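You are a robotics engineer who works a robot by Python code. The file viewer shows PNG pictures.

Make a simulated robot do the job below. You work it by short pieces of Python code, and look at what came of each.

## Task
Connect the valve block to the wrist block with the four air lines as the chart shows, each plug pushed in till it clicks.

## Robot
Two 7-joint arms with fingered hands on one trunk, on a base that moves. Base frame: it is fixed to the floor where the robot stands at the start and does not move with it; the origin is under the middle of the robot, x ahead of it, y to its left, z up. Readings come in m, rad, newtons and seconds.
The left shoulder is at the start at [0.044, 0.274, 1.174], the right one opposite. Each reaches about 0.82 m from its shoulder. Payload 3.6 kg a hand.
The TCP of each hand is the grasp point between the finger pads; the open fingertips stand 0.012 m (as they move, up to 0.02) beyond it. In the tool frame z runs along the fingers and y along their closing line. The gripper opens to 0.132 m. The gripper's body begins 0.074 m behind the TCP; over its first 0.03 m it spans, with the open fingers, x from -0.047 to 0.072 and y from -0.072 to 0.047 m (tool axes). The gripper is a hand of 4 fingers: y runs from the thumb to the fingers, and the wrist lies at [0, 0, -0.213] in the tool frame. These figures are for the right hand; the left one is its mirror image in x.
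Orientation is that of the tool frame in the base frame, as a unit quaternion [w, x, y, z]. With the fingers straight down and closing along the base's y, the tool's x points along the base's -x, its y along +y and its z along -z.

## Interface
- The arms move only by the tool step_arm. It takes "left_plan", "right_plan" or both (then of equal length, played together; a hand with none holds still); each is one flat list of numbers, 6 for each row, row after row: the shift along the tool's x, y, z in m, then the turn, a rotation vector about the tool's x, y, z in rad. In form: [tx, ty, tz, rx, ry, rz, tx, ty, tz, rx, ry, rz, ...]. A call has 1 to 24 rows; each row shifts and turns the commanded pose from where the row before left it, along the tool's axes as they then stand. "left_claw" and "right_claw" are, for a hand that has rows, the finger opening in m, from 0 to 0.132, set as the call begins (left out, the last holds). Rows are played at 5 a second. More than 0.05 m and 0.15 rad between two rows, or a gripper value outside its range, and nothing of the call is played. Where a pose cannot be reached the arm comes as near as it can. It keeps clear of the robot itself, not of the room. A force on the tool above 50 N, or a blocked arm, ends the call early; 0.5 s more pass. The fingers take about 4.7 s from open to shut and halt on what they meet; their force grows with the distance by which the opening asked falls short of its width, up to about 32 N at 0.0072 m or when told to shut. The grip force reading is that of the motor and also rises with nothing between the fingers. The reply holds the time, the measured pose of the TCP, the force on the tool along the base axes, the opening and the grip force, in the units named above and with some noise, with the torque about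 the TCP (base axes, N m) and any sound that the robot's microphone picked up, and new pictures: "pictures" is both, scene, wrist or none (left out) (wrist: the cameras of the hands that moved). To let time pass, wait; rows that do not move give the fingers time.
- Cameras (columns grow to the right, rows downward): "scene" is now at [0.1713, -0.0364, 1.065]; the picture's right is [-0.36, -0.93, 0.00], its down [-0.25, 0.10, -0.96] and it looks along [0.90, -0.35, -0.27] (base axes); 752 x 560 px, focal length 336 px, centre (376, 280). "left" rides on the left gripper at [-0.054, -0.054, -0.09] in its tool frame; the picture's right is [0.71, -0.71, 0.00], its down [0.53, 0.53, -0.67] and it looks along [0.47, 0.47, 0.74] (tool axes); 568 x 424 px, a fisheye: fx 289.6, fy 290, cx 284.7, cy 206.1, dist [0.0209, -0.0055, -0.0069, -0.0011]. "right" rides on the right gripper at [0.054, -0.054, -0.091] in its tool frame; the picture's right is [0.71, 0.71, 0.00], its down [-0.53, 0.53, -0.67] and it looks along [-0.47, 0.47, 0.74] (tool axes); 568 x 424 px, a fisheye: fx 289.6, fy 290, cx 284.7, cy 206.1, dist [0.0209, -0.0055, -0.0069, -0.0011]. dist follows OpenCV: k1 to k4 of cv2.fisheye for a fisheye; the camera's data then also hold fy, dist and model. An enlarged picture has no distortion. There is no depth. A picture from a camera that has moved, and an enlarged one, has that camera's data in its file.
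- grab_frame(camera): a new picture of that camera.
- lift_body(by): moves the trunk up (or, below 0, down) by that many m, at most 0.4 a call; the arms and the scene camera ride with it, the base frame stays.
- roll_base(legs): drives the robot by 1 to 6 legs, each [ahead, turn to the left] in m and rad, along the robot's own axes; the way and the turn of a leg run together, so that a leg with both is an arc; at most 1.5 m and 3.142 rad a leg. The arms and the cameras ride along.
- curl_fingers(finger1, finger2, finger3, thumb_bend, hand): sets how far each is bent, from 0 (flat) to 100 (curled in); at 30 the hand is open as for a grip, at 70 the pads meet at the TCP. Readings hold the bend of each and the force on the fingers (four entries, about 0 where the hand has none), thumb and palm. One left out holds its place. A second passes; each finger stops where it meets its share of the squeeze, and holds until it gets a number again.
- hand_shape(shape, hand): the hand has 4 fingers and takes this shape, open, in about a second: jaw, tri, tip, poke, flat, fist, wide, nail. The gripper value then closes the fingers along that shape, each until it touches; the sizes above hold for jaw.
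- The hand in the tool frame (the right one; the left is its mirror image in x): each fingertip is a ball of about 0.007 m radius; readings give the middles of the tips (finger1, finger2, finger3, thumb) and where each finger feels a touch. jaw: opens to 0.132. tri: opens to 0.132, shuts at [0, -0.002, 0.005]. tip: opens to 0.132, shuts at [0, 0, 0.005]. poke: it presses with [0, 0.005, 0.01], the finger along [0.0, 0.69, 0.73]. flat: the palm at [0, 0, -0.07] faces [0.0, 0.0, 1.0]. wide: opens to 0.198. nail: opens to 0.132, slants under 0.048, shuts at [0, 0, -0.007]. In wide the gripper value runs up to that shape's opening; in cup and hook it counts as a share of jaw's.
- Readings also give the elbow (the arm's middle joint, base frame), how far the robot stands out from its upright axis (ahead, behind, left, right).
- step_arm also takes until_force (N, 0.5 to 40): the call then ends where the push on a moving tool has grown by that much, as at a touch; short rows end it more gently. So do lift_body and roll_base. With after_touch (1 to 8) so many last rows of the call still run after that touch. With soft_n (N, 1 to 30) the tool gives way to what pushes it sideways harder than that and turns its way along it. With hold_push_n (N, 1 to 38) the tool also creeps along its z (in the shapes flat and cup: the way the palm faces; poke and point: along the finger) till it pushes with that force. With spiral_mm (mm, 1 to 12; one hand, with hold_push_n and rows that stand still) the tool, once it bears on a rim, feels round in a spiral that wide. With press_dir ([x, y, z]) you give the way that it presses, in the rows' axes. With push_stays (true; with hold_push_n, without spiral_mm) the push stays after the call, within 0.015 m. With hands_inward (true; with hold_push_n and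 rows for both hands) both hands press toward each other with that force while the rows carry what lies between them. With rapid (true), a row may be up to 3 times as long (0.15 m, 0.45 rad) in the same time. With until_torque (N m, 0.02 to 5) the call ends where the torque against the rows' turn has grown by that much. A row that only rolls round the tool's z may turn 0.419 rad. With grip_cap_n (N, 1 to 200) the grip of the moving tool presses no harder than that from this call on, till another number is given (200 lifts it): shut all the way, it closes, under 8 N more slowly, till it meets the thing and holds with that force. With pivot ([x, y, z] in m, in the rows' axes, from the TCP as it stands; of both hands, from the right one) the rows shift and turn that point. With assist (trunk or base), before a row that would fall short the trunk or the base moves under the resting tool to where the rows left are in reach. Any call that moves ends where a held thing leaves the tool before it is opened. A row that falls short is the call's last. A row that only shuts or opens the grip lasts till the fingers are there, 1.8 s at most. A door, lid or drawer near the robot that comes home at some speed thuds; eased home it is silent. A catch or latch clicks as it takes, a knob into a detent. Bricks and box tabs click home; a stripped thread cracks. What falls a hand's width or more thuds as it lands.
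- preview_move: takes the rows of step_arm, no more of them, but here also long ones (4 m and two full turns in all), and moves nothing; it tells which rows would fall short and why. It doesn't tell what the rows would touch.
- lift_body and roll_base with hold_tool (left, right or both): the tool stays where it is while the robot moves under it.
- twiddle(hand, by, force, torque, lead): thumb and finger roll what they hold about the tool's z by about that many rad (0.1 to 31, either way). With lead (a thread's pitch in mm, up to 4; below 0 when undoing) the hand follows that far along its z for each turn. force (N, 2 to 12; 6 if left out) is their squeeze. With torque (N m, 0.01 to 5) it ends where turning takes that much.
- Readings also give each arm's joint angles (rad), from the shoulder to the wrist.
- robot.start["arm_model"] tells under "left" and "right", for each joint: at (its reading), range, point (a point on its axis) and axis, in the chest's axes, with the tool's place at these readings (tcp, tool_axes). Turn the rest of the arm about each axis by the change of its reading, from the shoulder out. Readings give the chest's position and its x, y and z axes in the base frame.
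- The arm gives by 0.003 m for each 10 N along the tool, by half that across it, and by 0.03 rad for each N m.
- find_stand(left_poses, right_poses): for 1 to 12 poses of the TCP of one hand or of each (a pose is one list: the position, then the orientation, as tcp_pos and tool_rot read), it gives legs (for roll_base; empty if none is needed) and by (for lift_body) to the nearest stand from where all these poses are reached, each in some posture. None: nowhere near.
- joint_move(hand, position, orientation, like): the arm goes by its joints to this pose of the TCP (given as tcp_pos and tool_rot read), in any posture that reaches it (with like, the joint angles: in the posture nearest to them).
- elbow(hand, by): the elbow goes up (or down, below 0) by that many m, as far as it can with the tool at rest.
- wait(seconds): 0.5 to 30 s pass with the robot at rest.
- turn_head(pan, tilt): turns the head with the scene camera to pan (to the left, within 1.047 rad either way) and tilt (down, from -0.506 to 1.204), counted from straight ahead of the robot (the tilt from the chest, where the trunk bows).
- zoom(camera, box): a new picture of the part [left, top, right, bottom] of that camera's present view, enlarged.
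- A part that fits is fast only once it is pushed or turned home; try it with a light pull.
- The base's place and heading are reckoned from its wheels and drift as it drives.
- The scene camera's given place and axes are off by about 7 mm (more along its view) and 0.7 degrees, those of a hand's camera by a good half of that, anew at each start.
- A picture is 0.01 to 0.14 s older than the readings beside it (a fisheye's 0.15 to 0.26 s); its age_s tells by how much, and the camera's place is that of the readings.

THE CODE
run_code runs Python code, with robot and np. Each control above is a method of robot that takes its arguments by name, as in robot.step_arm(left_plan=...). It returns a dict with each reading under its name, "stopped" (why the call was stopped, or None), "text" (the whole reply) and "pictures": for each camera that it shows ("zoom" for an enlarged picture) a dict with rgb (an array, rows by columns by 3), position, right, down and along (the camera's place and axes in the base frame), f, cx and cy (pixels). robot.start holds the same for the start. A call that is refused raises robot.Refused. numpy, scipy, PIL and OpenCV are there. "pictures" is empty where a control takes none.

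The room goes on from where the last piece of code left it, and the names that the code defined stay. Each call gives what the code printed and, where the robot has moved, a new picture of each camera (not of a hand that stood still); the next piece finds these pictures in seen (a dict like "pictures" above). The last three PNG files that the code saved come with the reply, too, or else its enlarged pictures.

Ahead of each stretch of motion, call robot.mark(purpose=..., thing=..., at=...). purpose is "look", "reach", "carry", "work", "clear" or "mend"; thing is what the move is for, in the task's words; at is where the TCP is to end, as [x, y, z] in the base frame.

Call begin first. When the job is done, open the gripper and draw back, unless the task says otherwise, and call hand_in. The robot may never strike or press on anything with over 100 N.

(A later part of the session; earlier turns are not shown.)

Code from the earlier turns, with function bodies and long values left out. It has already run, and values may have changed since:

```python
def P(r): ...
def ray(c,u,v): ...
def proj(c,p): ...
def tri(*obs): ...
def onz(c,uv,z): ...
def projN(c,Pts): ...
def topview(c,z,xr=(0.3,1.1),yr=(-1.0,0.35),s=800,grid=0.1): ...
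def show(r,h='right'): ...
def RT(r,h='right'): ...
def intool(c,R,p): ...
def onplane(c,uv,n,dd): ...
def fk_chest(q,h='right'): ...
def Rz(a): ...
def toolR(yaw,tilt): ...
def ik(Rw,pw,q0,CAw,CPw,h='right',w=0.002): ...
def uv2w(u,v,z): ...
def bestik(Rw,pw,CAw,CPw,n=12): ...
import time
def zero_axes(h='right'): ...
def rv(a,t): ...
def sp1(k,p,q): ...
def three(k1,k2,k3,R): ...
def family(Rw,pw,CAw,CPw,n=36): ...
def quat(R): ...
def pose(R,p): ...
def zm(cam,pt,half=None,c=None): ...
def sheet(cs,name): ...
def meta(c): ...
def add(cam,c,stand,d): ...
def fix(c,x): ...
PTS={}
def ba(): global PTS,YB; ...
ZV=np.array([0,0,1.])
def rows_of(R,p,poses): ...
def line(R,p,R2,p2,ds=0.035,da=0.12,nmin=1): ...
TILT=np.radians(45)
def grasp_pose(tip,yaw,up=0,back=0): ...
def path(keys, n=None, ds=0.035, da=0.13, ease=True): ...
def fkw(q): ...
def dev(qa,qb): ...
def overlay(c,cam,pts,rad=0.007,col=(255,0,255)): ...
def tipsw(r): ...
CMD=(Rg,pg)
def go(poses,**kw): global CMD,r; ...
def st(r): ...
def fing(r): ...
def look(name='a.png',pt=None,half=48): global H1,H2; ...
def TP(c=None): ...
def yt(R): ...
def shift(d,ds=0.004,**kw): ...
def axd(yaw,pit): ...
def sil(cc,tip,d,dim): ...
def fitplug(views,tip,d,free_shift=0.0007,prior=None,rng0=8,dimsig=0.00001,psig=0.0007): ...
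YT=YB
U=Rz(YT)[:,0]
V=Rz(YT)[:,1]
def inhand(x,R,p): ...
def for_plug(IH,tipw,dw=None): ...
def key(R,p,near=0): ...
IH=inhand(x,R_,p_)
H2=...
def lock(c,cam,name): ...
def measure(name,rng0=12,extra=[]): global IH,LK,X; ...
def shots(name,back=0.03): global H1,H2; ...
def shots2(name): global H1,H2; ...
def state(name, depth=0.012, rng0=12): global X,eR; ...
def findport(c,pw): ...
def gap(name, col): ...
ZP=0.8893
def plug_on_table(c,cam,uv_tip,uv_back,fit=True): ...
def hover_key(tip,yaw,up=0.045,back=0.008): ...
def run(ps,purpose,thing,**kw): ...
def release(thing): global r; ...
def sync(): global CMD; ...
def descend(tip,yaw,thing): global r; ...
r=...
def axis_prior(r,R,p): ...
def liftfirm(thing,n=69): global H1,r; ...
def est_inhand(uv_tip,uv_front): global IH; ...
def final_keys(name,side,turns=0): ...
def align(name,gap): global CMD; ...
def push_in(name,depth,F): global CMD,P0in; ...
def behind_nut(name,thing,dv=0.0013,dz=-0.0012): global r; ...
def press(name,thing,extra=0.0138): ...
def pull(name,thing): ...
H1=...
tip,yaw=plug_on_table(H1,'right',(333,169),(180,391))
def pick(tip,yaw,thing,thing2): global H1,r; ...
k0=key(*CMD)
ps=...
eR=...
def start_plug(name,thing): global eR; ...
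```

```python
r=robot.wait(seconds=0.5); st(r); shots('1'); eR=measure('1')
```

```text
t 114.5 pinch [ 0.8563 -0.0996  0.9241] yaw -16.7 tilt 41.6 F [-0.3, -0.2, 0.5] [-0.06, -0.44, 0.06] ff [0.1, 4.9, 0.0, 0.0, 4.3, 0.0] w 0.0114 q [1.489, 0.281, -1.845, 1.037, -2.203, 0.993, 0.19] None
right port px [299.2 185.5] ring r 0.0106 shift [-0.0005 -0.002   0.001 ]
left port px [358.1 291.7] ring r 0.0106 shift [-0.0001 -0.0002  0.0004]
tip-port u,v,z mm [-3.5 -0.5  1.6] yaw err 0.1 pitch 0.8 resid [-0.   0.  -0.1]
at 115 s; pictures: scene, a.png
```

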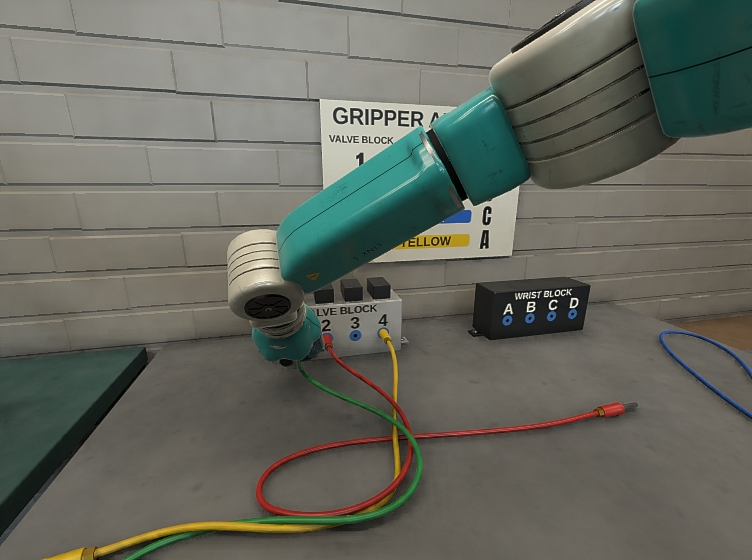

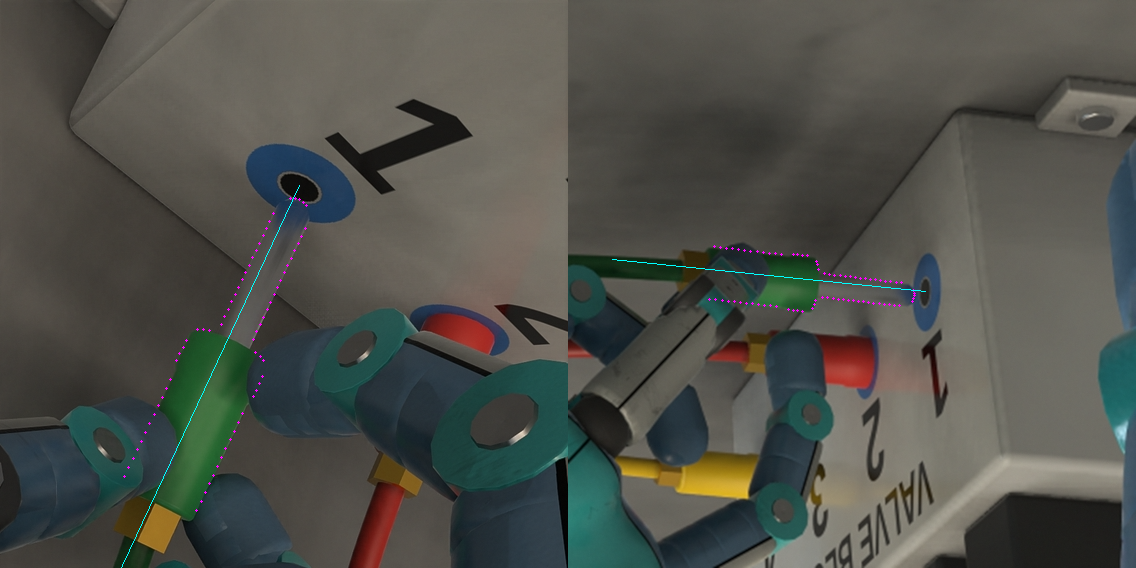

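```python
def align(name,gap):
    global CMD
    CMD=TP(); Rt,pt,kt=for_plug(IH,PTS[name]-gap*U-eR)
    go(line(*CMD,Rt,pt,ds=0.004,da=0.035,nmin=3)); time.sleep(0.35); st(r)
th='green air line plug into valve port 1'
robot.mark(purpose='work',thing=th,at=for_plug(IH,PTS['1']+0.012*U-eR)[1].tolist())
push_in('1',0.0135,7); dep=(RT(r)[1]-P0in)@U; state('1',dep)
import shutil; shutil.copy('a.png','b.png')
if dep>0.009 and not r['stopped'] and (X[:3]-PTS['1'])@U>0.009: behind_nut('1',th,dv=0.0005)
```

```text
["right joints allow a turn about the tool's z of: [3.316, -3.142]"]
t 117.1 pinch [ 0.8734 -0.1007  0.9234] yaw -16.7 tilt 40.7 F [-4.2, 0.5, -0.1]  ff [0.0, 5.2, 0.0, 0.0, 4.5, 0.1] w 0.0113 q [1.471, 0.234, -1.822, 0.892, -2.138, 0.958, 0.072] None
bend [59.0, 66.0, 100.0, 67.0] ff [0.0, 5.2, 0.0, 0.0, 4.5, 0.1] tips [[0.0249, -0.0003, 0.0051], [0.0004, 0.0119, 0.0073], [0.0166, 0.0011, -0.0379], [-0.0003, -0.0094, 0.0035]] touch [None, [-0.0008, 0.0082, 0.0066], None, [-0.001, -0.0054, 0.0058]]
depth 0.012179233661739083
right port px [346.1 184.6] ring r 0.0105 shift [-0.0007 -0.0014  0.0006]
left port px [374.2 291. ] ring r 0.0106 shift [ 0.     -0.0002  0.0004]
depth 10.8 mm yaw -0.4 pitch 0.9; pinch 53.6 mm behind tip, off v -1.4 z 3.4
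["right joints allow a turn about the tool's z of: [3.316, -3.491]"]
t 119.3 pinch [ 0.853  -0.1     0.9187] yaw -7.9 tilt 43.0 F [0.2, 0.5, -0.7]  ff [0.1, 0.1, 0.0, 0.0, 0.1, 0.0] w 0.0184 q [1.484, 0.347, -1.876, 1.147, -2.306, 0.902, 0.187] None
t 120.5 pinch [ 0.8532 -0.1003  0.9191] yaw -8.0 tilt 43.1 F [-0.2, 0.1, -0.1] [0.01, -0.04, 0.3] ff [0.0, 0.0, 0.1, 0.0, 0.3, 0.0] w 0.014 q [1.484, 0.349, -1.876, 1.148, -2.306, 0.904, 0.187] None
bend [57.0, 69.0, 100.0, 69.0] ff [0.0, 0.0, 0.1, 0.0, 0.3, 0.0] tips [[0.0277, 0.0005, 0.0049], [0.0006, 0.0104, 0.0041], [0.0166, 0.0011, -0.0379], [0.0, -0.0065, 0.0048]] touch None
right port px [422.5 116.2] ring r 0.0106 shift [0.001  0.0006 0.0004]
left port px [373.6 291.8] ring r 0.0106 shift [-0.0001 -0.0002  0.0003]
depth 11.3 mm yaw 2.0 pitch 1.6; pinch 72.4 mm behind tip, off v -1.8 z 1.3
at 120 s; pictures: scene, right, b.png, a.png
```

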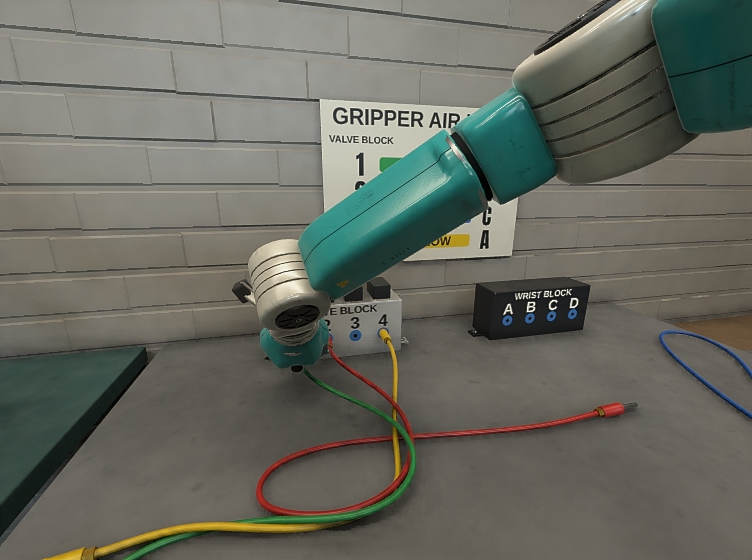

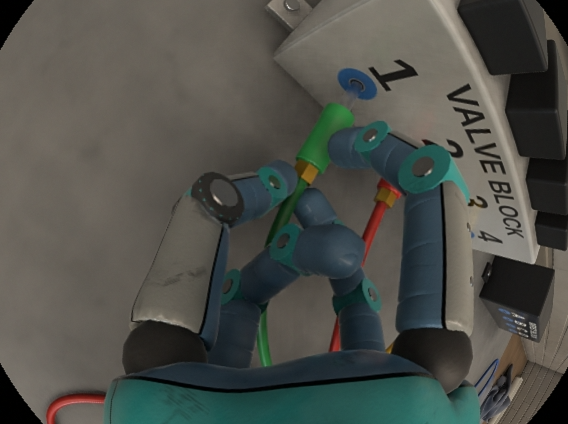

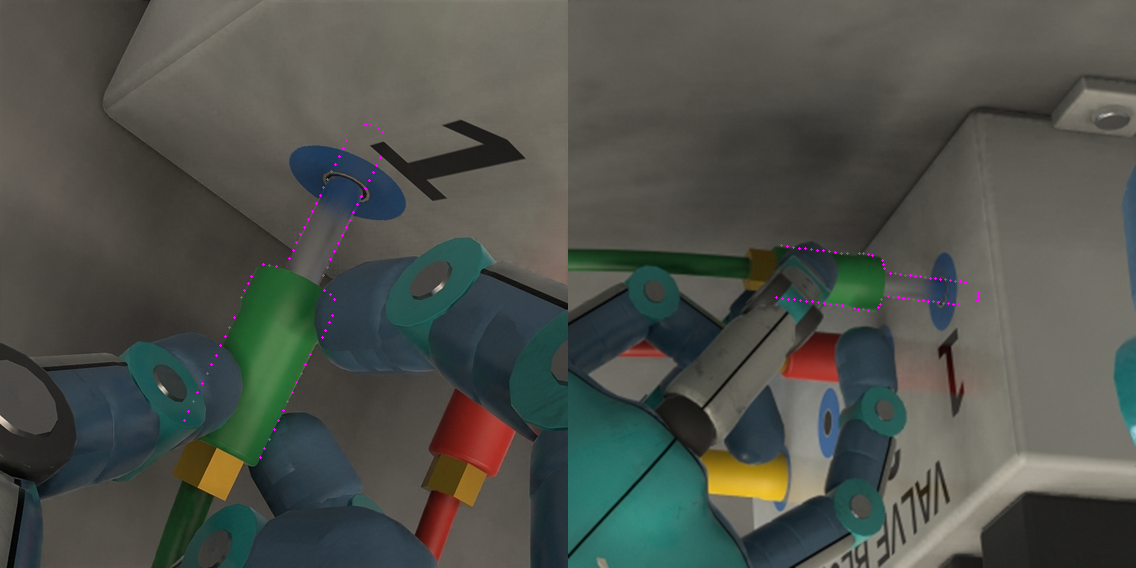

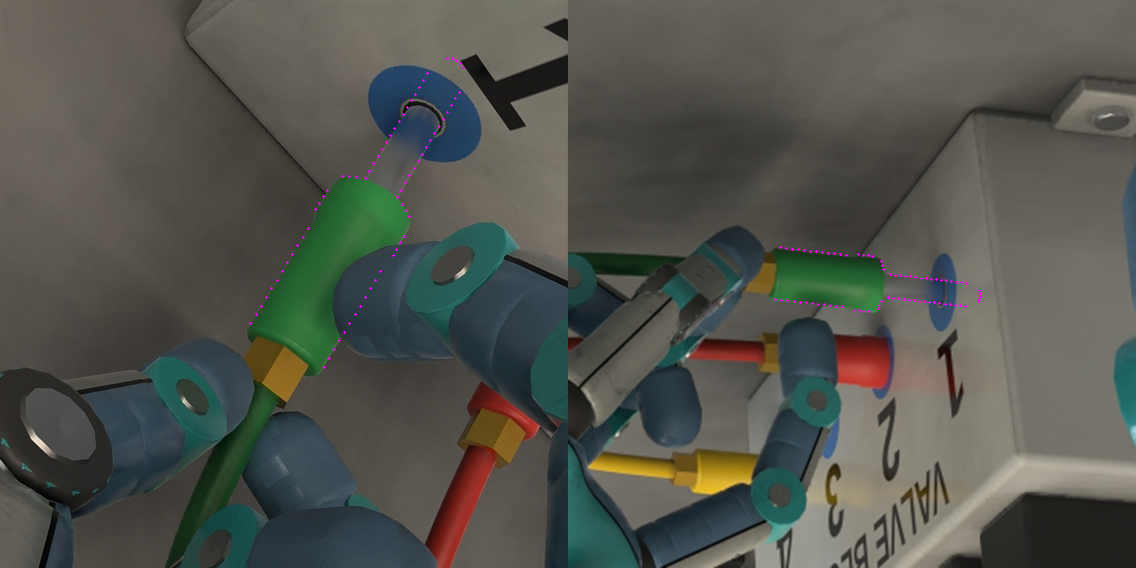

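```python
def pull(name,thing):
    R_,p_=CMD; F=max(0,-np.array(r['right_force'])@U); L=(F+7.5)*0.00062
    robot.mark(purpose='work',thing=thing,at=(RT(r)[1]-0.005*U).tolist())
    go(line(R_,p_,R_,p_-L*U,ds=0.0035)); st(r); shots2(name); sheet([H1,H2],'a.png')
if press('1',th): pull('1','light pull on the green plug in port 1')
Ly2=zm('left',[0.64,0.11,0.888],40); sheet([Ly2],'b.png')
```

```text
["right joints allow a turn about the tool's z of: [3.491, -3.142]", 'heard: snap']
t 124.2 pinch [ 0.8766 -0.0996  0.9166] yaw -7.9 tilt 42.4 F [-20.8, 3.2, 2.9]  ff [0.1, 5.7, 0.0, 0.0, 8.5, 0.1] w 0.0138 q [1.457, 0.284, -1.855, 0.953, -2.215, 0.829, 0.037] None
bend [57.0, 68.0, 100.0, 69.0] ff [0.1, 5.7, 0.0, 0.0, 8.5, 0.1] tips [[0.0277, 0.0005, 0.0049], [-0.0009, 0.0115, 0.0043], [0.0166, 0.0011, -0.0379], [0.0001, -0.0045, 0.0025]] touch [None, [0.0028, 0.009, 0.0055], None, [0.0016, -0.0024, 0.0066]]
["right joints allow a turn about the tool's z of: [3.316, -3.316]"]
t 125.5 pinch [ 0.8722 -0.1026  0.9187] yaw -8.0 tilt 43.2 F [4.3, 2.9, 1.6]  ff [0.0, 0.0, 0.0, 0.0, 0.0, 0.0] w 0.0138 q [1.468, 0.316, -1.862, 1.037, -2.269, 0.859, 0.106] None
at 126 s; pictures: scene, right, a.png, b.png
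```

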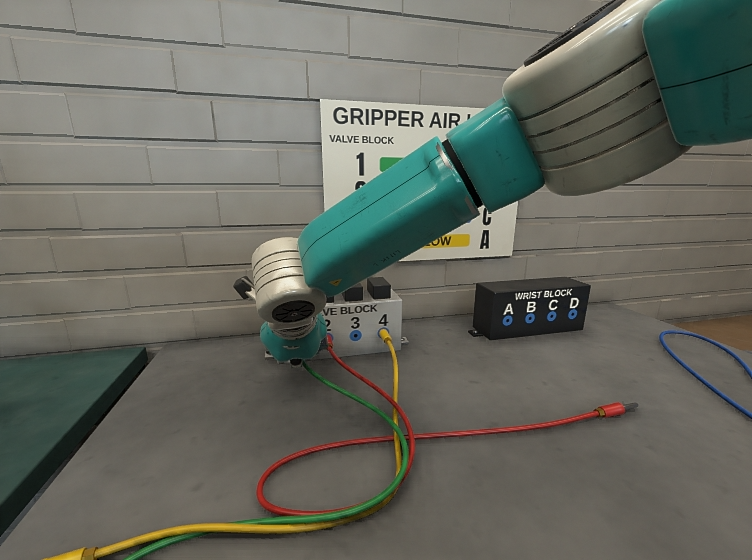

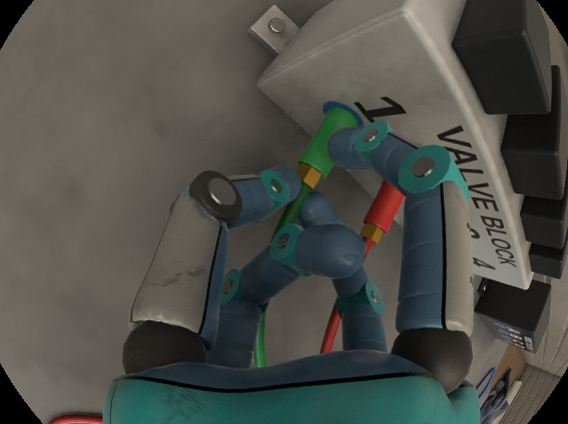

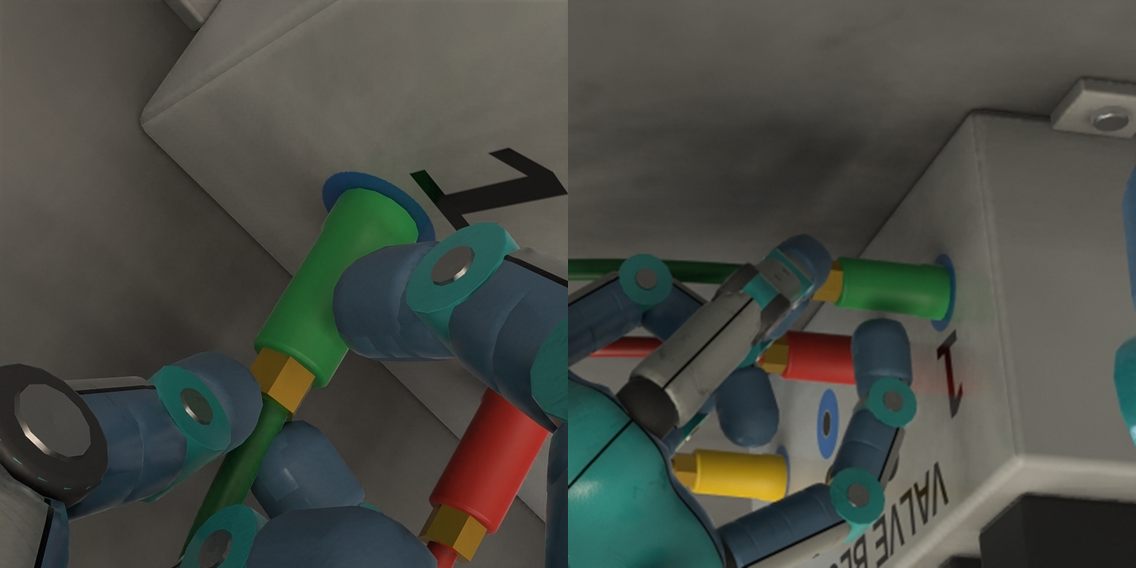

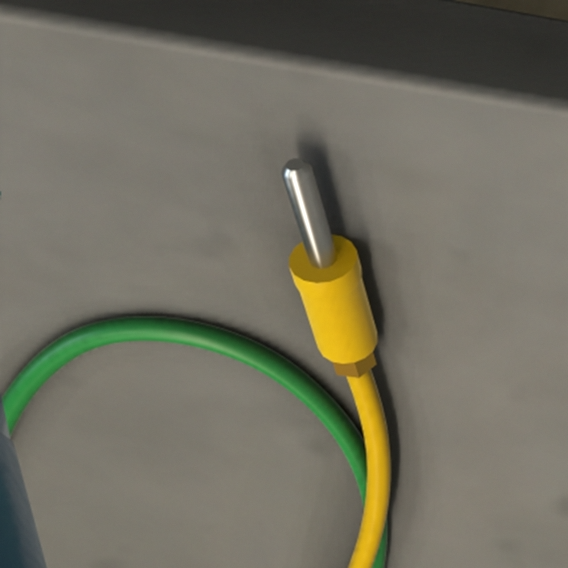

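```python
tip,yaw=plug_on_table(Ly2,'left',(295,163),(324,260)); plug_on_table(Ly2,'left',(295,163),(355,360))
release('green plug in port 1'); k0=key(*CMD); kh=hover_key(tip,yaw)
ps=path([k0,k0+np.r_[-0.02*U+0.04*ZV,0,0],[0.73,0.0,0.985,np.radians(45),TILT],kh],ds=0.03,da=0.125)
if run(ps,'reach','yellow air line, second plug'):
    time.sleep(0.3); H1=P(robot.zoom(camera='right',box=[190,55,390,255])); H2=zm('left',[0.69,-0.17,0.89],40); sheet([H1,H2],'a.png')
```

```text
tip [0.6518 0.1592 0.8893] yaw 91.4 len 0.0301
tip [0.6518 0.1592 0.8893] yaw 91.6 len 0.0653
bend [59.0, 62.0, 100.0, 63.0] ff [0.1, 0.0, 0.0, 0.0, 0.1, 0.0] tips [[0.0252, 0.0005, 0.0059], [-0.0002, 0.02, 0.0046], [0.0166, 0.0011, -0.0379], [0.0004, -0.019, 0.0061]] touch None
18 [0.028 0.123] every row is in reach
["right joints allow a turn about the tool's z of: [1.92, -2.793]"]
t 130.4 pinch [0.6509 0.0981 0.9329] yaw 91.3 tilt 44.9 F [-0.2, -0.3, -0.3]  ff [0.0, 0.0, 0.0, 0.0, 0.0, 0.1] w 0.0165 q [1.754, 0.237, -2.236, 1.372, -2.466, -0.304, -0.492] None
at 130 s; pictures: scene, right, a.png
```

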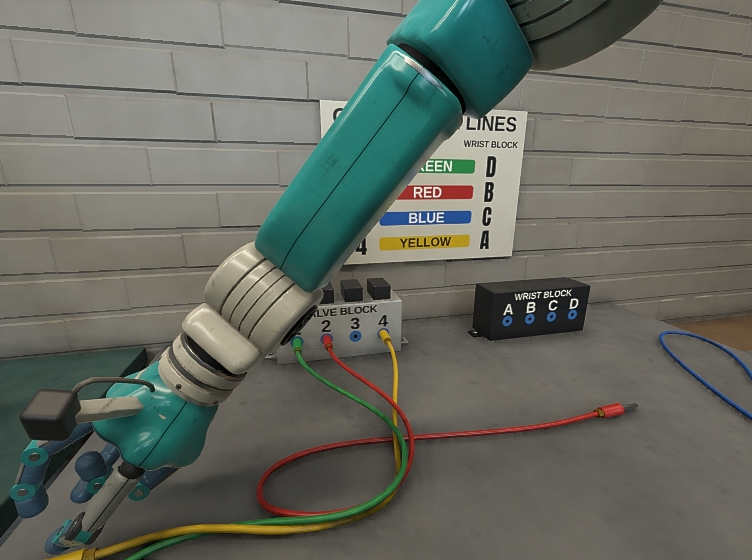

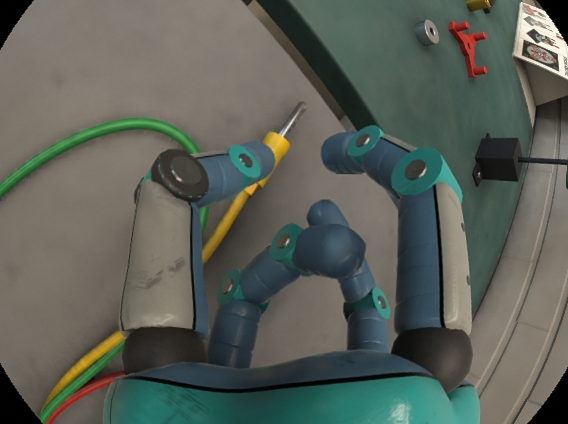

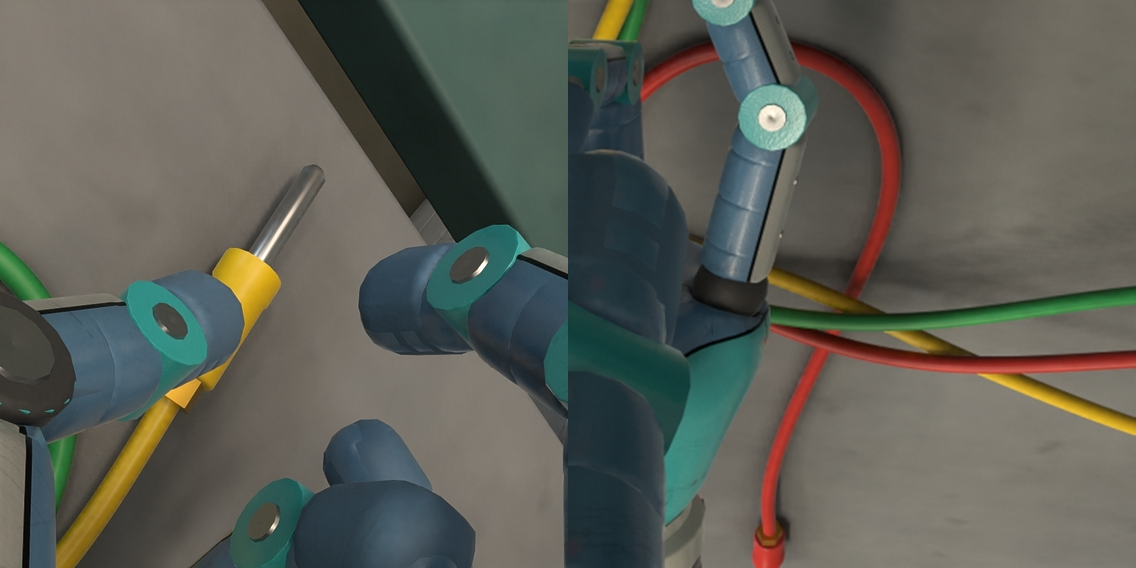

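```python
tip,yaw=plug_on_table(H1,'right',(318,166),(172,400))
Rg_,pg_=grasp_pose(tip,yaw); thb=pg_+Rg_@[0,-0.0195,0.005]
gp=[onz(fix(Ly2,'left'),uv,0.885) for uv in [(150,327),(200,332),(250,347),(300,380),(345,440)]]; dd=[np.linalg.norm((g-thb)[:2]) for g in gp]; print(np.round(dd,3))
if min(dd)>0.012: print(pick(tip,yaw,'yellow air line, second plug','yellow air line plug to wrist port A'))
```

```text
tip [0.6482 0.1575 0.8893] yaw 91.9 len 0.0660
[0.027 0.016 0.012 0.024 0.049]
at 130 s; pictures: none, as the robot has not moved
```

```python
print(pick(tip,yaw,'yellow air line, second plug','yellow air line plug to wrist port A'))
```

```text
8 [0.007 0.003] every row is in reach
["right joints allow a turn about the tool's z of: [1.745, -2.618]"]
t 132.7 pinch [0.6511 0.1045 0.8895] yaw 91.7 tilt 45.0 F [0.5, 0.0, -1.0]  ff [0.0, 0.1, 0.1, 0.0, 0.2, 0.1] w 0.0165 q [1.649, 0.161, -2.253, 1.246, -2.475, -0.323, -0.518] None
z 0.8906100136852113
bend [59.0, 62.0, 100.0, 63.0] ff [0.0, 0.1, 0.1, 0.0, 0.2, 0.1] tips [[0.0252, 0.0005, 0.0059], [-0.0002, 0.02, 0.0046], [0.0166, 0.0011, -0.0379], [0.0004, -0.019, 0.0061]] touch None
t 134.0 pinch [0.6521 0.1032 0.8892] yaw 91.8 tilt 44.9 F [-0.1, 0.2, -0.8] [0.31, -0.05, 0.25] ff [0.0, 2.7, 0.1, 0.1, 2.6, 0.0] w 0.0128 q [1.649, 0.162, -2.253, 1.244, -2.475, -0.323, -0.52] None
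bend [59.0, 67.0, 100.0, 67.0] ff [0.0, 2.7, 0.1, 0.1, 2.6, 0.0] tips [[0.0252, 0.0005, 0.0059], [-0.0002, 0.011, 0.0056], [0.0166, 0.0011, -0.0379], [-0.0003, -0.012, 0.0049]] touch [None, [0.0001, 0.0061, 0.0063], None, [-0.0007, -0.0076, 0.0059]]
["right joints allow a turn about the tool's z of: [1.745, -2.793]"]
bend [59.0, 68.0, 100.0, 66.0] ff [0.0, 2.9, 0.0, 0.0, 2.9, 0.0] tips [[0.0252, 0.0005, 0.0059], [0.0004, 0.0111, 0.0042], [0.0166, 0.0011, -0.0379], [0.0002, -0.0121, 0.0036]] touch [None, [-0.0007, 0.0073, 0.0046], None, [-0.0006, -0.0064, 0.0047]]
t 135.9 pinch [0.6503 0.104  0.8974] yaw 91.7 tilt 45.0 F [-1.3, 0.2, 0.1] [-0.1, -0.15, 0.03] ff [0.0, 5.6, 0.0, 0.0, 5.7, 0.1] w 0.0117 q [1.67, 0.173, -2.25, 1.269, -2.47, -0.318, -0.517] None
bend [59.0, 66.0, 100.0, 68.0] ff [0.0, 5.6, 0.0, 0.0, 5.7, 0.1] tips [[0.0252, 0.0005, 0.0059], [0.0003, 0.0124, 0.0071], [0.0166, 0.0011, -0.0379], [0.0005, -0.0098, 0.0049]] touch [None, [-0.0002, 0.0081, 0.008], None, [-0.0012, -0.0059, 0.0069]]
True
at 136 s; pictures: scene, right, 340_zoom.png
```

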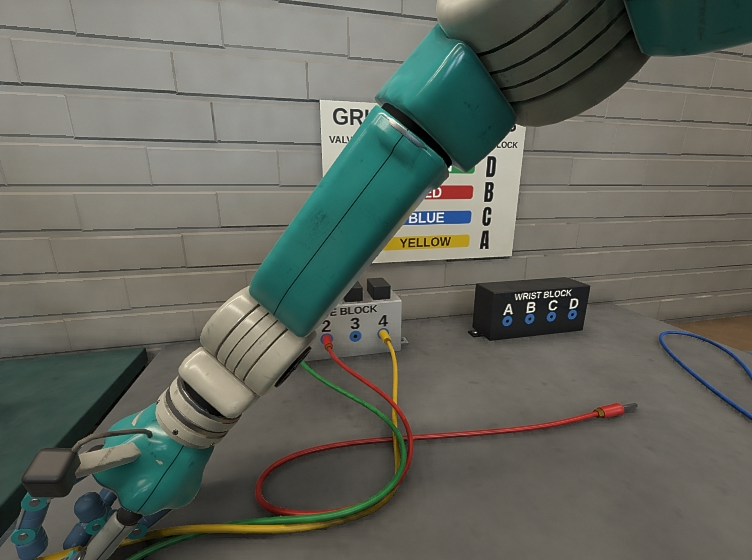

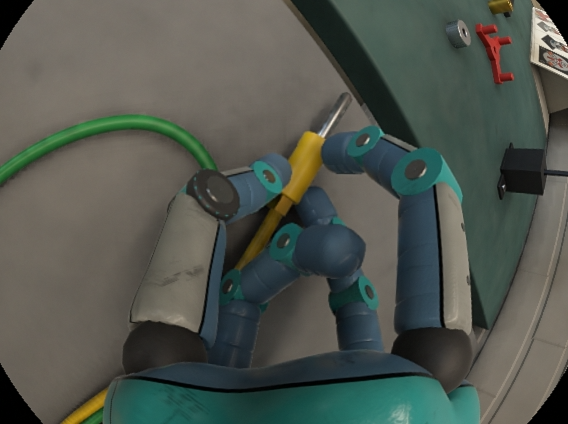

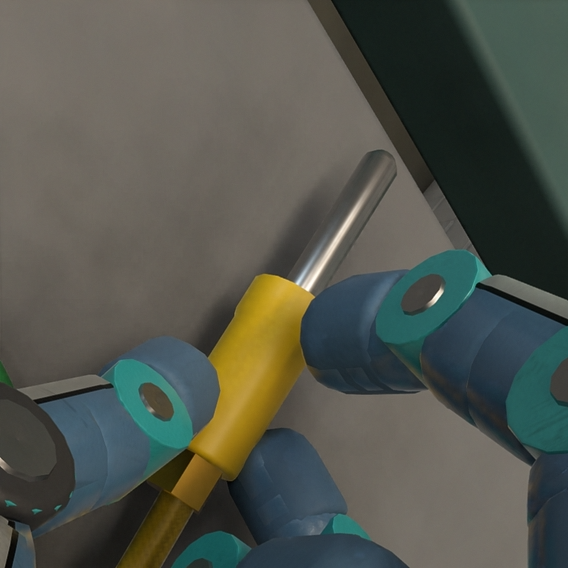

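```python
sheet(est_inhand((387,151),(296,302)),'b.png')
sync(); k0=key(*CMD); D=np.radians
keysY=[k0,[0.64,0.08,0.96,D(88),TILT],[0.63,-0.08,1.09,D(62),D(42)],[0.635,-0.27,1.12,D(30),D(40)],[0.69,-0.44,1.04,D(2),D(42)]]+final_keys('A',0)
psY=path(keysY,ds=0.028,da=0.1); print(len(psY)); h=20; print(psY[h-1][1])
print(robot.preview_move(right_plan=rows_of(*CMD,psY[1::2]))['text'])
if run(psY[:h],'carry','yellow air line plug to wrist port A'): fing(r)
```

```text
in hand yaw -0.2 pitch 2.3, tip 57.5 mm ahead (array([ 0.0397, -0.0001,  0.0488]), array([0.7344, 0.0029, 0.6788]))
32
[ 0.6402 -0.327   1.1134]
every row is in reach
right fingertips at the last pose, as now bent (base frame): [[0.808, -0.497, 0.943], [0.791, -0.507, 0.924], [0.774, -0.492, 0.969], [0.792, -0.485, 0.926]]
20 [0.028 0.082] every row is in reach
["right joints allow a turn about the tool's z of: [3.84, -2.618]", 'heard: thud', 'stopped in row 17 (right hand): the held thing left the tool; the commanded pose is now the measured one']
t 139.9 pinch [ 0.6323 -0.2241  1.1182] yaw 38.0 tilt 40.5 F [0.6, -0.2, 0.8]  ff [0.0, 0.0, 0.0, 0.0, 0.0, 0.1] w 0.0121 q [2.1, 1.473, -2.196, 2.375, -1.997, 0.485, -0.689] stopped in row 17 (right hand): the held thing left the tool; the commanded pose is now the measured one
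bend [59.0, 68.0, 100.0, 69.0] ff [0.0, 0.0, 0.0, 0.0, 0.0, 0.1] tips [[0.0252, 0.0005, 0.0059], [-0.0003, 0.0095, 0.005], [0.0166, 0.0011, -0.0379], [-0.0005, -0.0105, 0.0064]] touch None
at 140 s; pictures: scene, right, b.png
```

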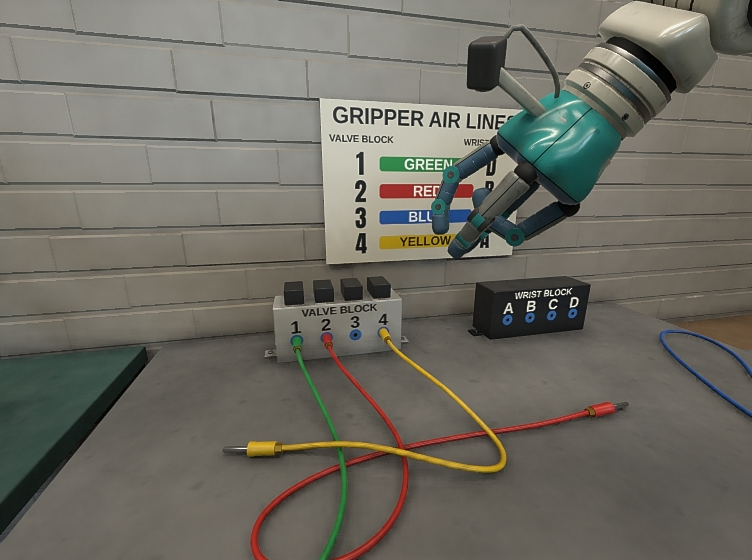

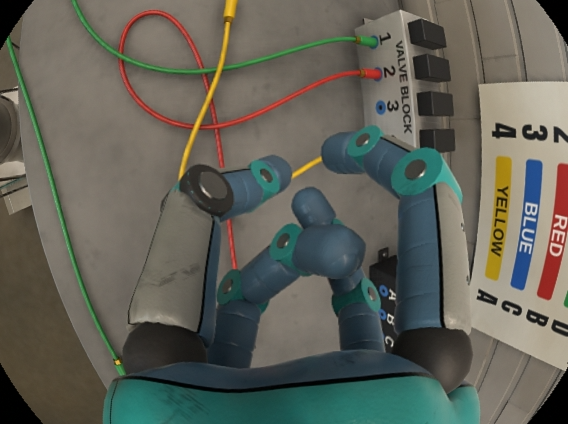

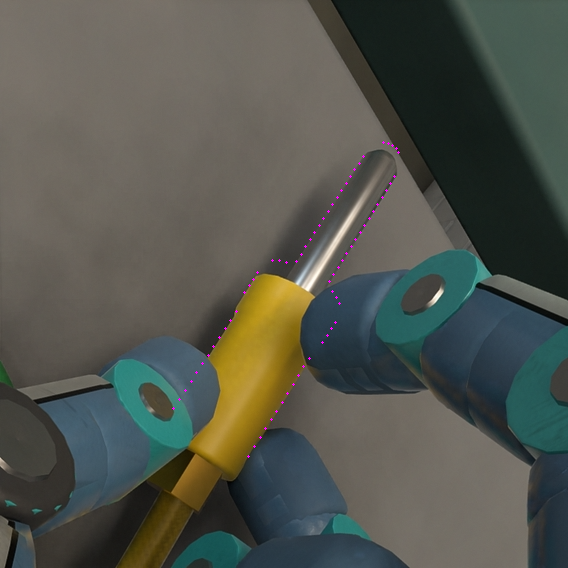

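```python
time.sleep(0.5)
M4=P(robot.zoom(camera='scene',box=[195,405,321,499])); Ly2=zm('left',[0.70,-0.02,0.888],36); Sv=zm('scene',(PTS['1']+PTS['4'])/2,65); sheet([M4,Ly2,Sv],'a.png')
S1=robot.grab_frame(camera='scene')['pictures']['scene']; R1_=robot.grab_frame(camera='right')['pictures']['right']
sheet([topview(fix(S1,'scene'),0.886,xr=(0.35,1.0),yr=(-0.7,0.25),s=900),topview(fix(R1_,'right'),0.886,xr=(0.35,1.0),yr=(-0.7,0.25),s=900)],'b.png')
```

```text
at 140 s; pictures: b.png
```

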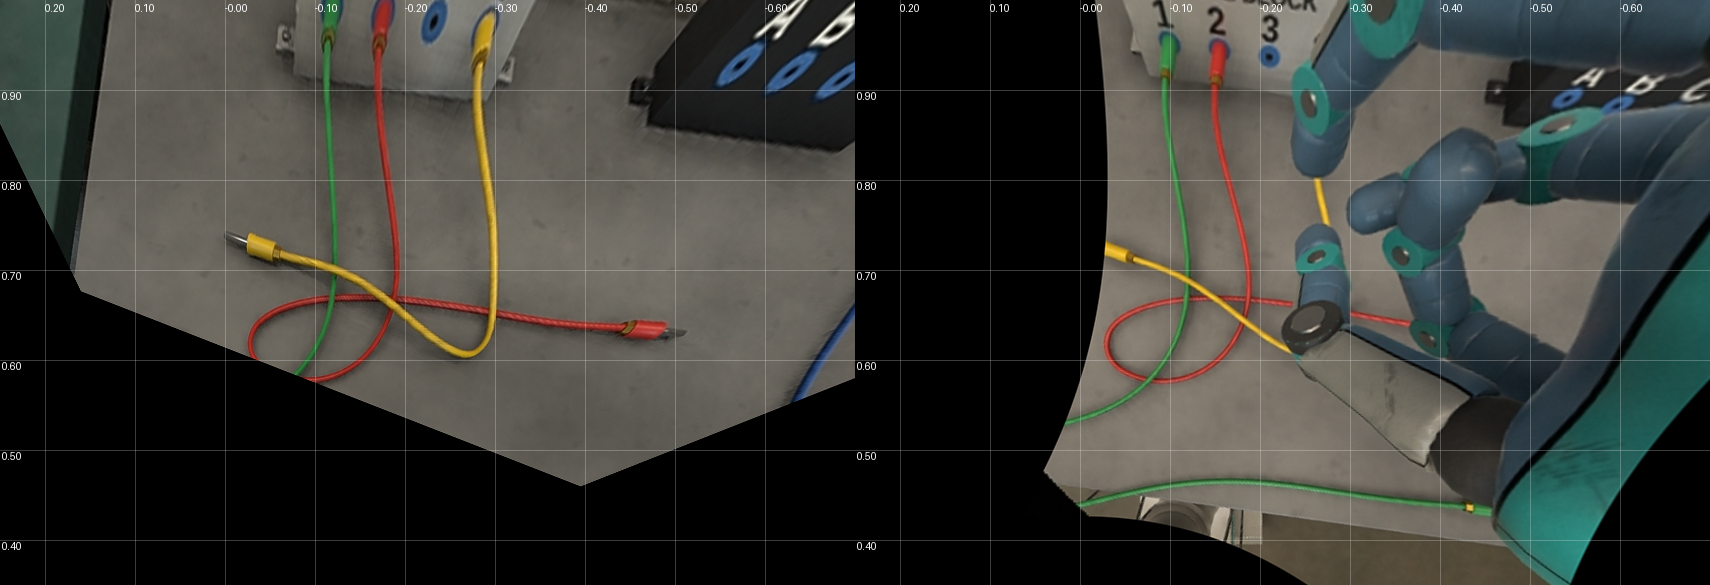

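View /workdir/runs/start0/a.png

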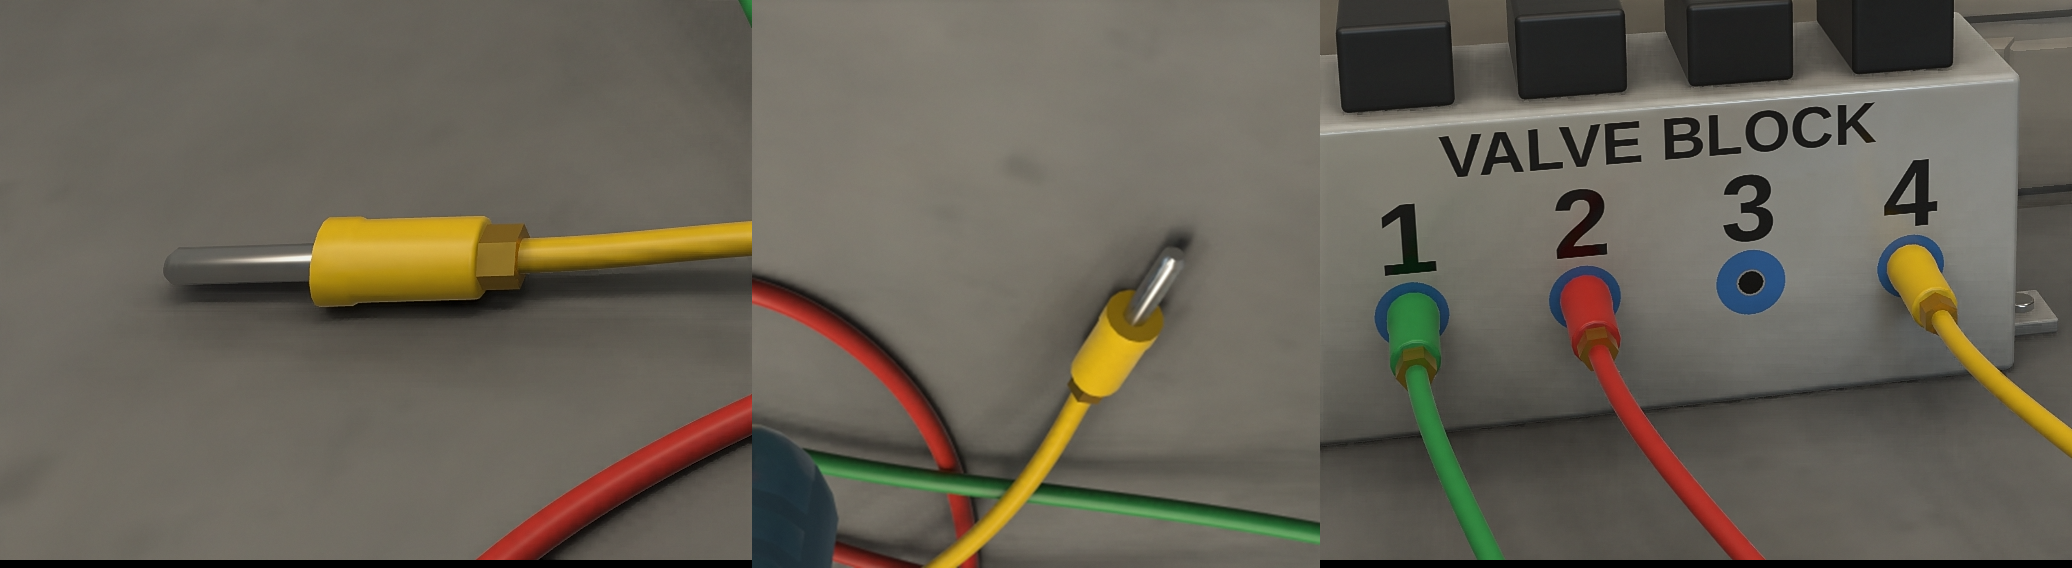

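```python
L0=robot.grab_frame(camera='left')['pictures']['left']; zz=P(robot.zoom(camera='left',box=[20,110,260,330])); sheet([L0,zz],'c.png')
```

```text
at 140 s; pictures: c.png
```

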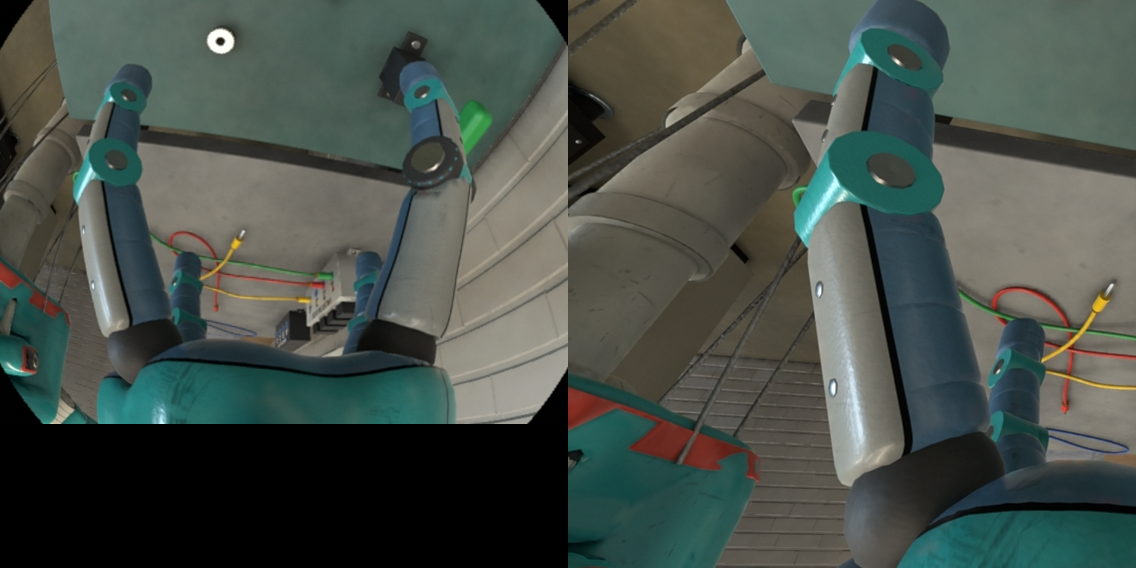

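```python
cS,cL=fix(M4,'scene'),fix(Ly2,'left')
t_,e1=tri((cS,(165,267)),(cL,(1177-752,250))); f_,e2=tri((cS,(322,262)),(cL,(1134-752,316))); b_,e3=tri((cS,(523,256)),(cL,(1082-752,391))); print(t_,f_,b_,e1,e2,e3)
tip,yaw=plug_on_table(M4,'scene',(165,267),(523,256)); yaw=np.arctan2(*(t_-b_)[1::-1]); print(np.degrees(yaw))
GB=0.050
kh=hover_key(tip,yaw)
robot.mark(purpose='mend',thing='fallen yellow plug',at=kh[:3].tolist())
r=robot.curl_fingers(hand='right',finger1=60,finger2=62,thumb_bend=62); sync(); k0=key(*CMD)
ps=path([k0,[0.69,-0.09,1.02,D(58),TILT],kh],ds=0.03,da=0.12)
if run(ps,'mend','fallen yellow plug'):
    time.sleep(0.3); H1=P(robot.zoom(camera='right',box=[190,55,390,255])); H2=zm('left',[0.72,-0.04,0.888],30); sheet([H1,H2],'a.png')
```

```text
[0.7373 0.001  0.887 ] [ 0.7262 -0.0268  0.8888] [ 0.7118 -0.0619  0.8909] [0.0001, 0.0001] [0.0004, 0.0004] [0.0005, 0.0005]
tip [0.7343 0.0007 0.8893] yaw 71.0 len 0.0660
67.86668230634727
12 [0.028 0.056] every row is in reach
["right joints allow a turn about the tool's z of: [4.189, -2.793]"]
t 143.8 pinch [ 0.712  -0.053   0.9331] yaw 67.7 tilt 44.6 F [-0.4, -0.1, -0.1]  ff [0.1, 0.1, 0.0, 0.1, 0.0, 0.0] w 0.0153 q [1.595, 0.688, -2.101, 1.63, -2.349, -0.021, -0.684] None
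at 144 s; pictures: scene, right, a.png
```

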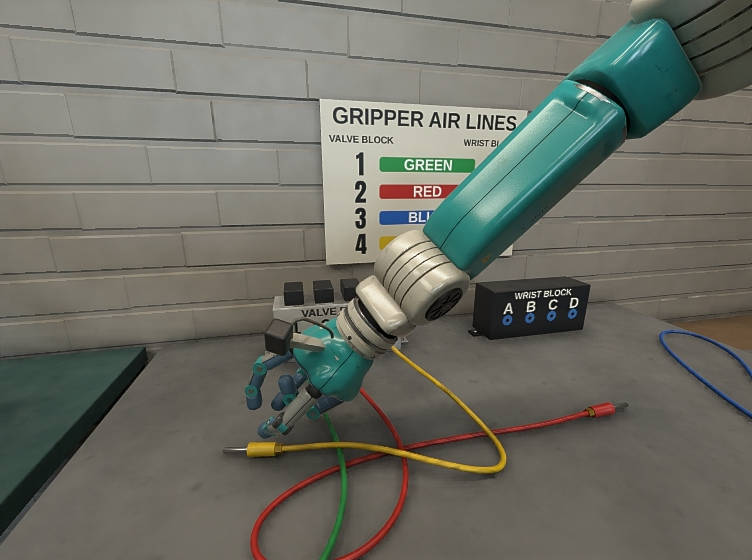

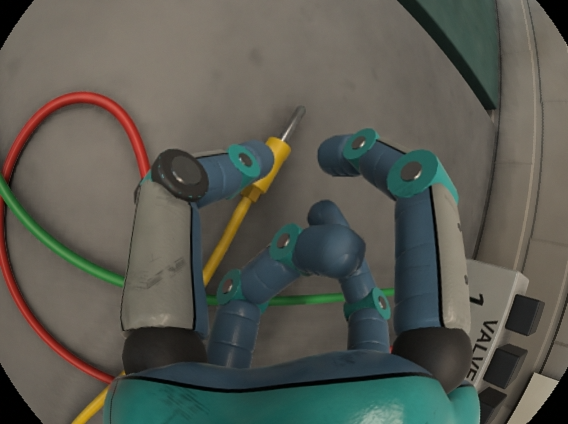

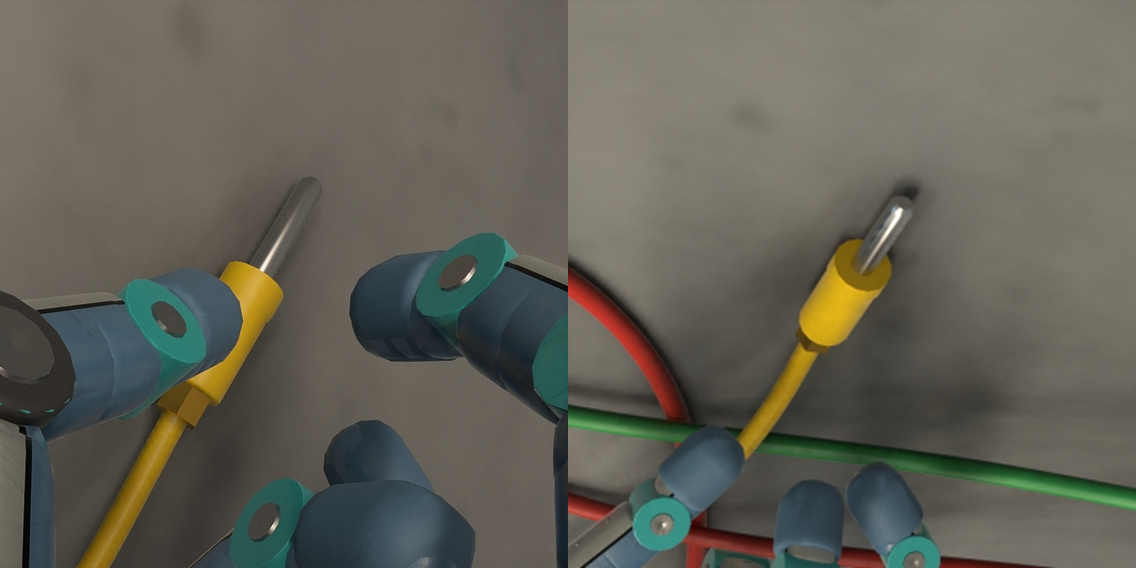

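```python
c=fix(H1,'right'); a,b=onz(c,(315,177),0.887),onz(c,(174,416),0.891); yaw=np.arctan2(*(a-b)[1::-1]); tip=np.r_[a[:2],ZP]; print(a,b,np.degrees(yaw),np.linalg.norm(a-b))
def pick(tip,yaw,thing,thing2,n=69):
    global r,H1
    if descend(tip,yaw,thing):
        r=robot.curl_fingers(hand='right',finger2=67,thumb_bend=67); st(r); fing(r); ff=r['right_finger forces']
        if min(ff[1],ff[4])>1.2 and abs(ff[1]-ff[4])<1.5:
            liftfirm(thing2,n); time.sleep(0.3); H1=P(robot.zoom(camera='right',box=[220,55,400,235])); return True
    H1=P(robot.zoom(camera='right',box=[220,55,400,235])); return False
print(pick(tip,yaw,'fallen yellow plug','yellow air line plug to wrist port A')); sheet([H1],'a.png')
```

```text
[0.7365 0.0025 0.887 ] [ 0.7111 -0.0609  0.891 ] 68.11846359809742 0.06839803276574725
8 [0.008 0.003] every row is in reach
["right joints allow a turn about the tool's z of: [4.189, -2.618]"]
t 146.2 pinch [ 0.7181 -0.0449  0.8902] yaw 68.1 tilt 45.2 F [0.2, 1.0, 0.4]  ff [0.1, 0.0, 0.0, 0.0, 0.1, 0.0] w 0.0153 q [1.48, 0.607, -2.072, 1.494, -2.368, -0.049, -0.728] None
z 0.8905476546412386
bend [60.0, 62.0, 100.0, 63.0] ff [0.1, 0.0, 0.0, 0.0, 0.1, 0.0] tips [[0.0222, -0.0002, 0.0045], [-0.0006, 0.0194, 0.0047], [0.0166, 0.0011, -0.0379], [0.0004, -0.0199, 0.0057]] touch None
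t 147.7 pinch [ 0.7181 -0.045   0.8904] yaw 68.1 tilt 45.2 F [-0.2, -0.9, 0.0] [0.07, 0.1, 0.25] ff [0.0, 2.8, 0.0, 0.1, 2.5, 0.0] w 0.0113 q [1.48, 0.609, -2.072, 1.494, -2.368, -0.049, -0.728] None
bend [60.0, 67.0, 100.0, 67.0] ff [0.0, 2.8, 0.0, 0.1, 2.5, 0.0] tips [[0.0222, -0.0002, 0.0045], [0.0004, 0.0102, 0.0055], [0.0166, 0.0011, -0.0379], [0.0005, -0.012, 0.0049]] touch [None, [-0.0006, 0.006, 0.0065], None, [-0.0006, -0.007, 0.0061]]
["right joints allow a turn about the tool's z of: [4.189, -2.618]"]
bend [60.0, 67.0, 100.0, 66.0] ff [0.1, 3.7, 0.1, 0.1, 3.6, 0.0] tips [[0.0222, -0.0002, 0.0045], [0.0002, 0.0114, 0.0052], [0.0166, 0.0011, -0.0379], [-0.0005, -0.0111, 0.0048]] touch [None, [-0.001, 0.0069, 0.0049], None, [-0.0002, -0.0072, 0.0054]]
t 149.7 pinch [ 0.7167 -0.0432  0.8985] yaw 68.1 tilt 45.2 F [0.6, 0.6, 0.1] [-0.15, 0.01, -0.27] ff [0.0, 7.8, 0.1, 0.0, 7.8, 0.1] w 0.0097 q [1.499, 0.614, -2.077, 1.511, -2.36, -0.047, -0.723] None
bend [60.0, 64.0, 100.0, 69.0] ff [0.0, 7.8, 0.1, 0.0, 7.8, 0.1] tips [[0.0222, -0.0002, 0.0045], [-0.0002, 0.0127, 0.0097], [0.0166, 0.0011, -0.0379], [-0.0002, -0.008, 0.0046]] touch [None, [-0.0004, 0.0094, 0.0086], None, [-0.0013, -0.0038, 0.007]]
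True
at 150 s; pictures: scene, right, a.png
```

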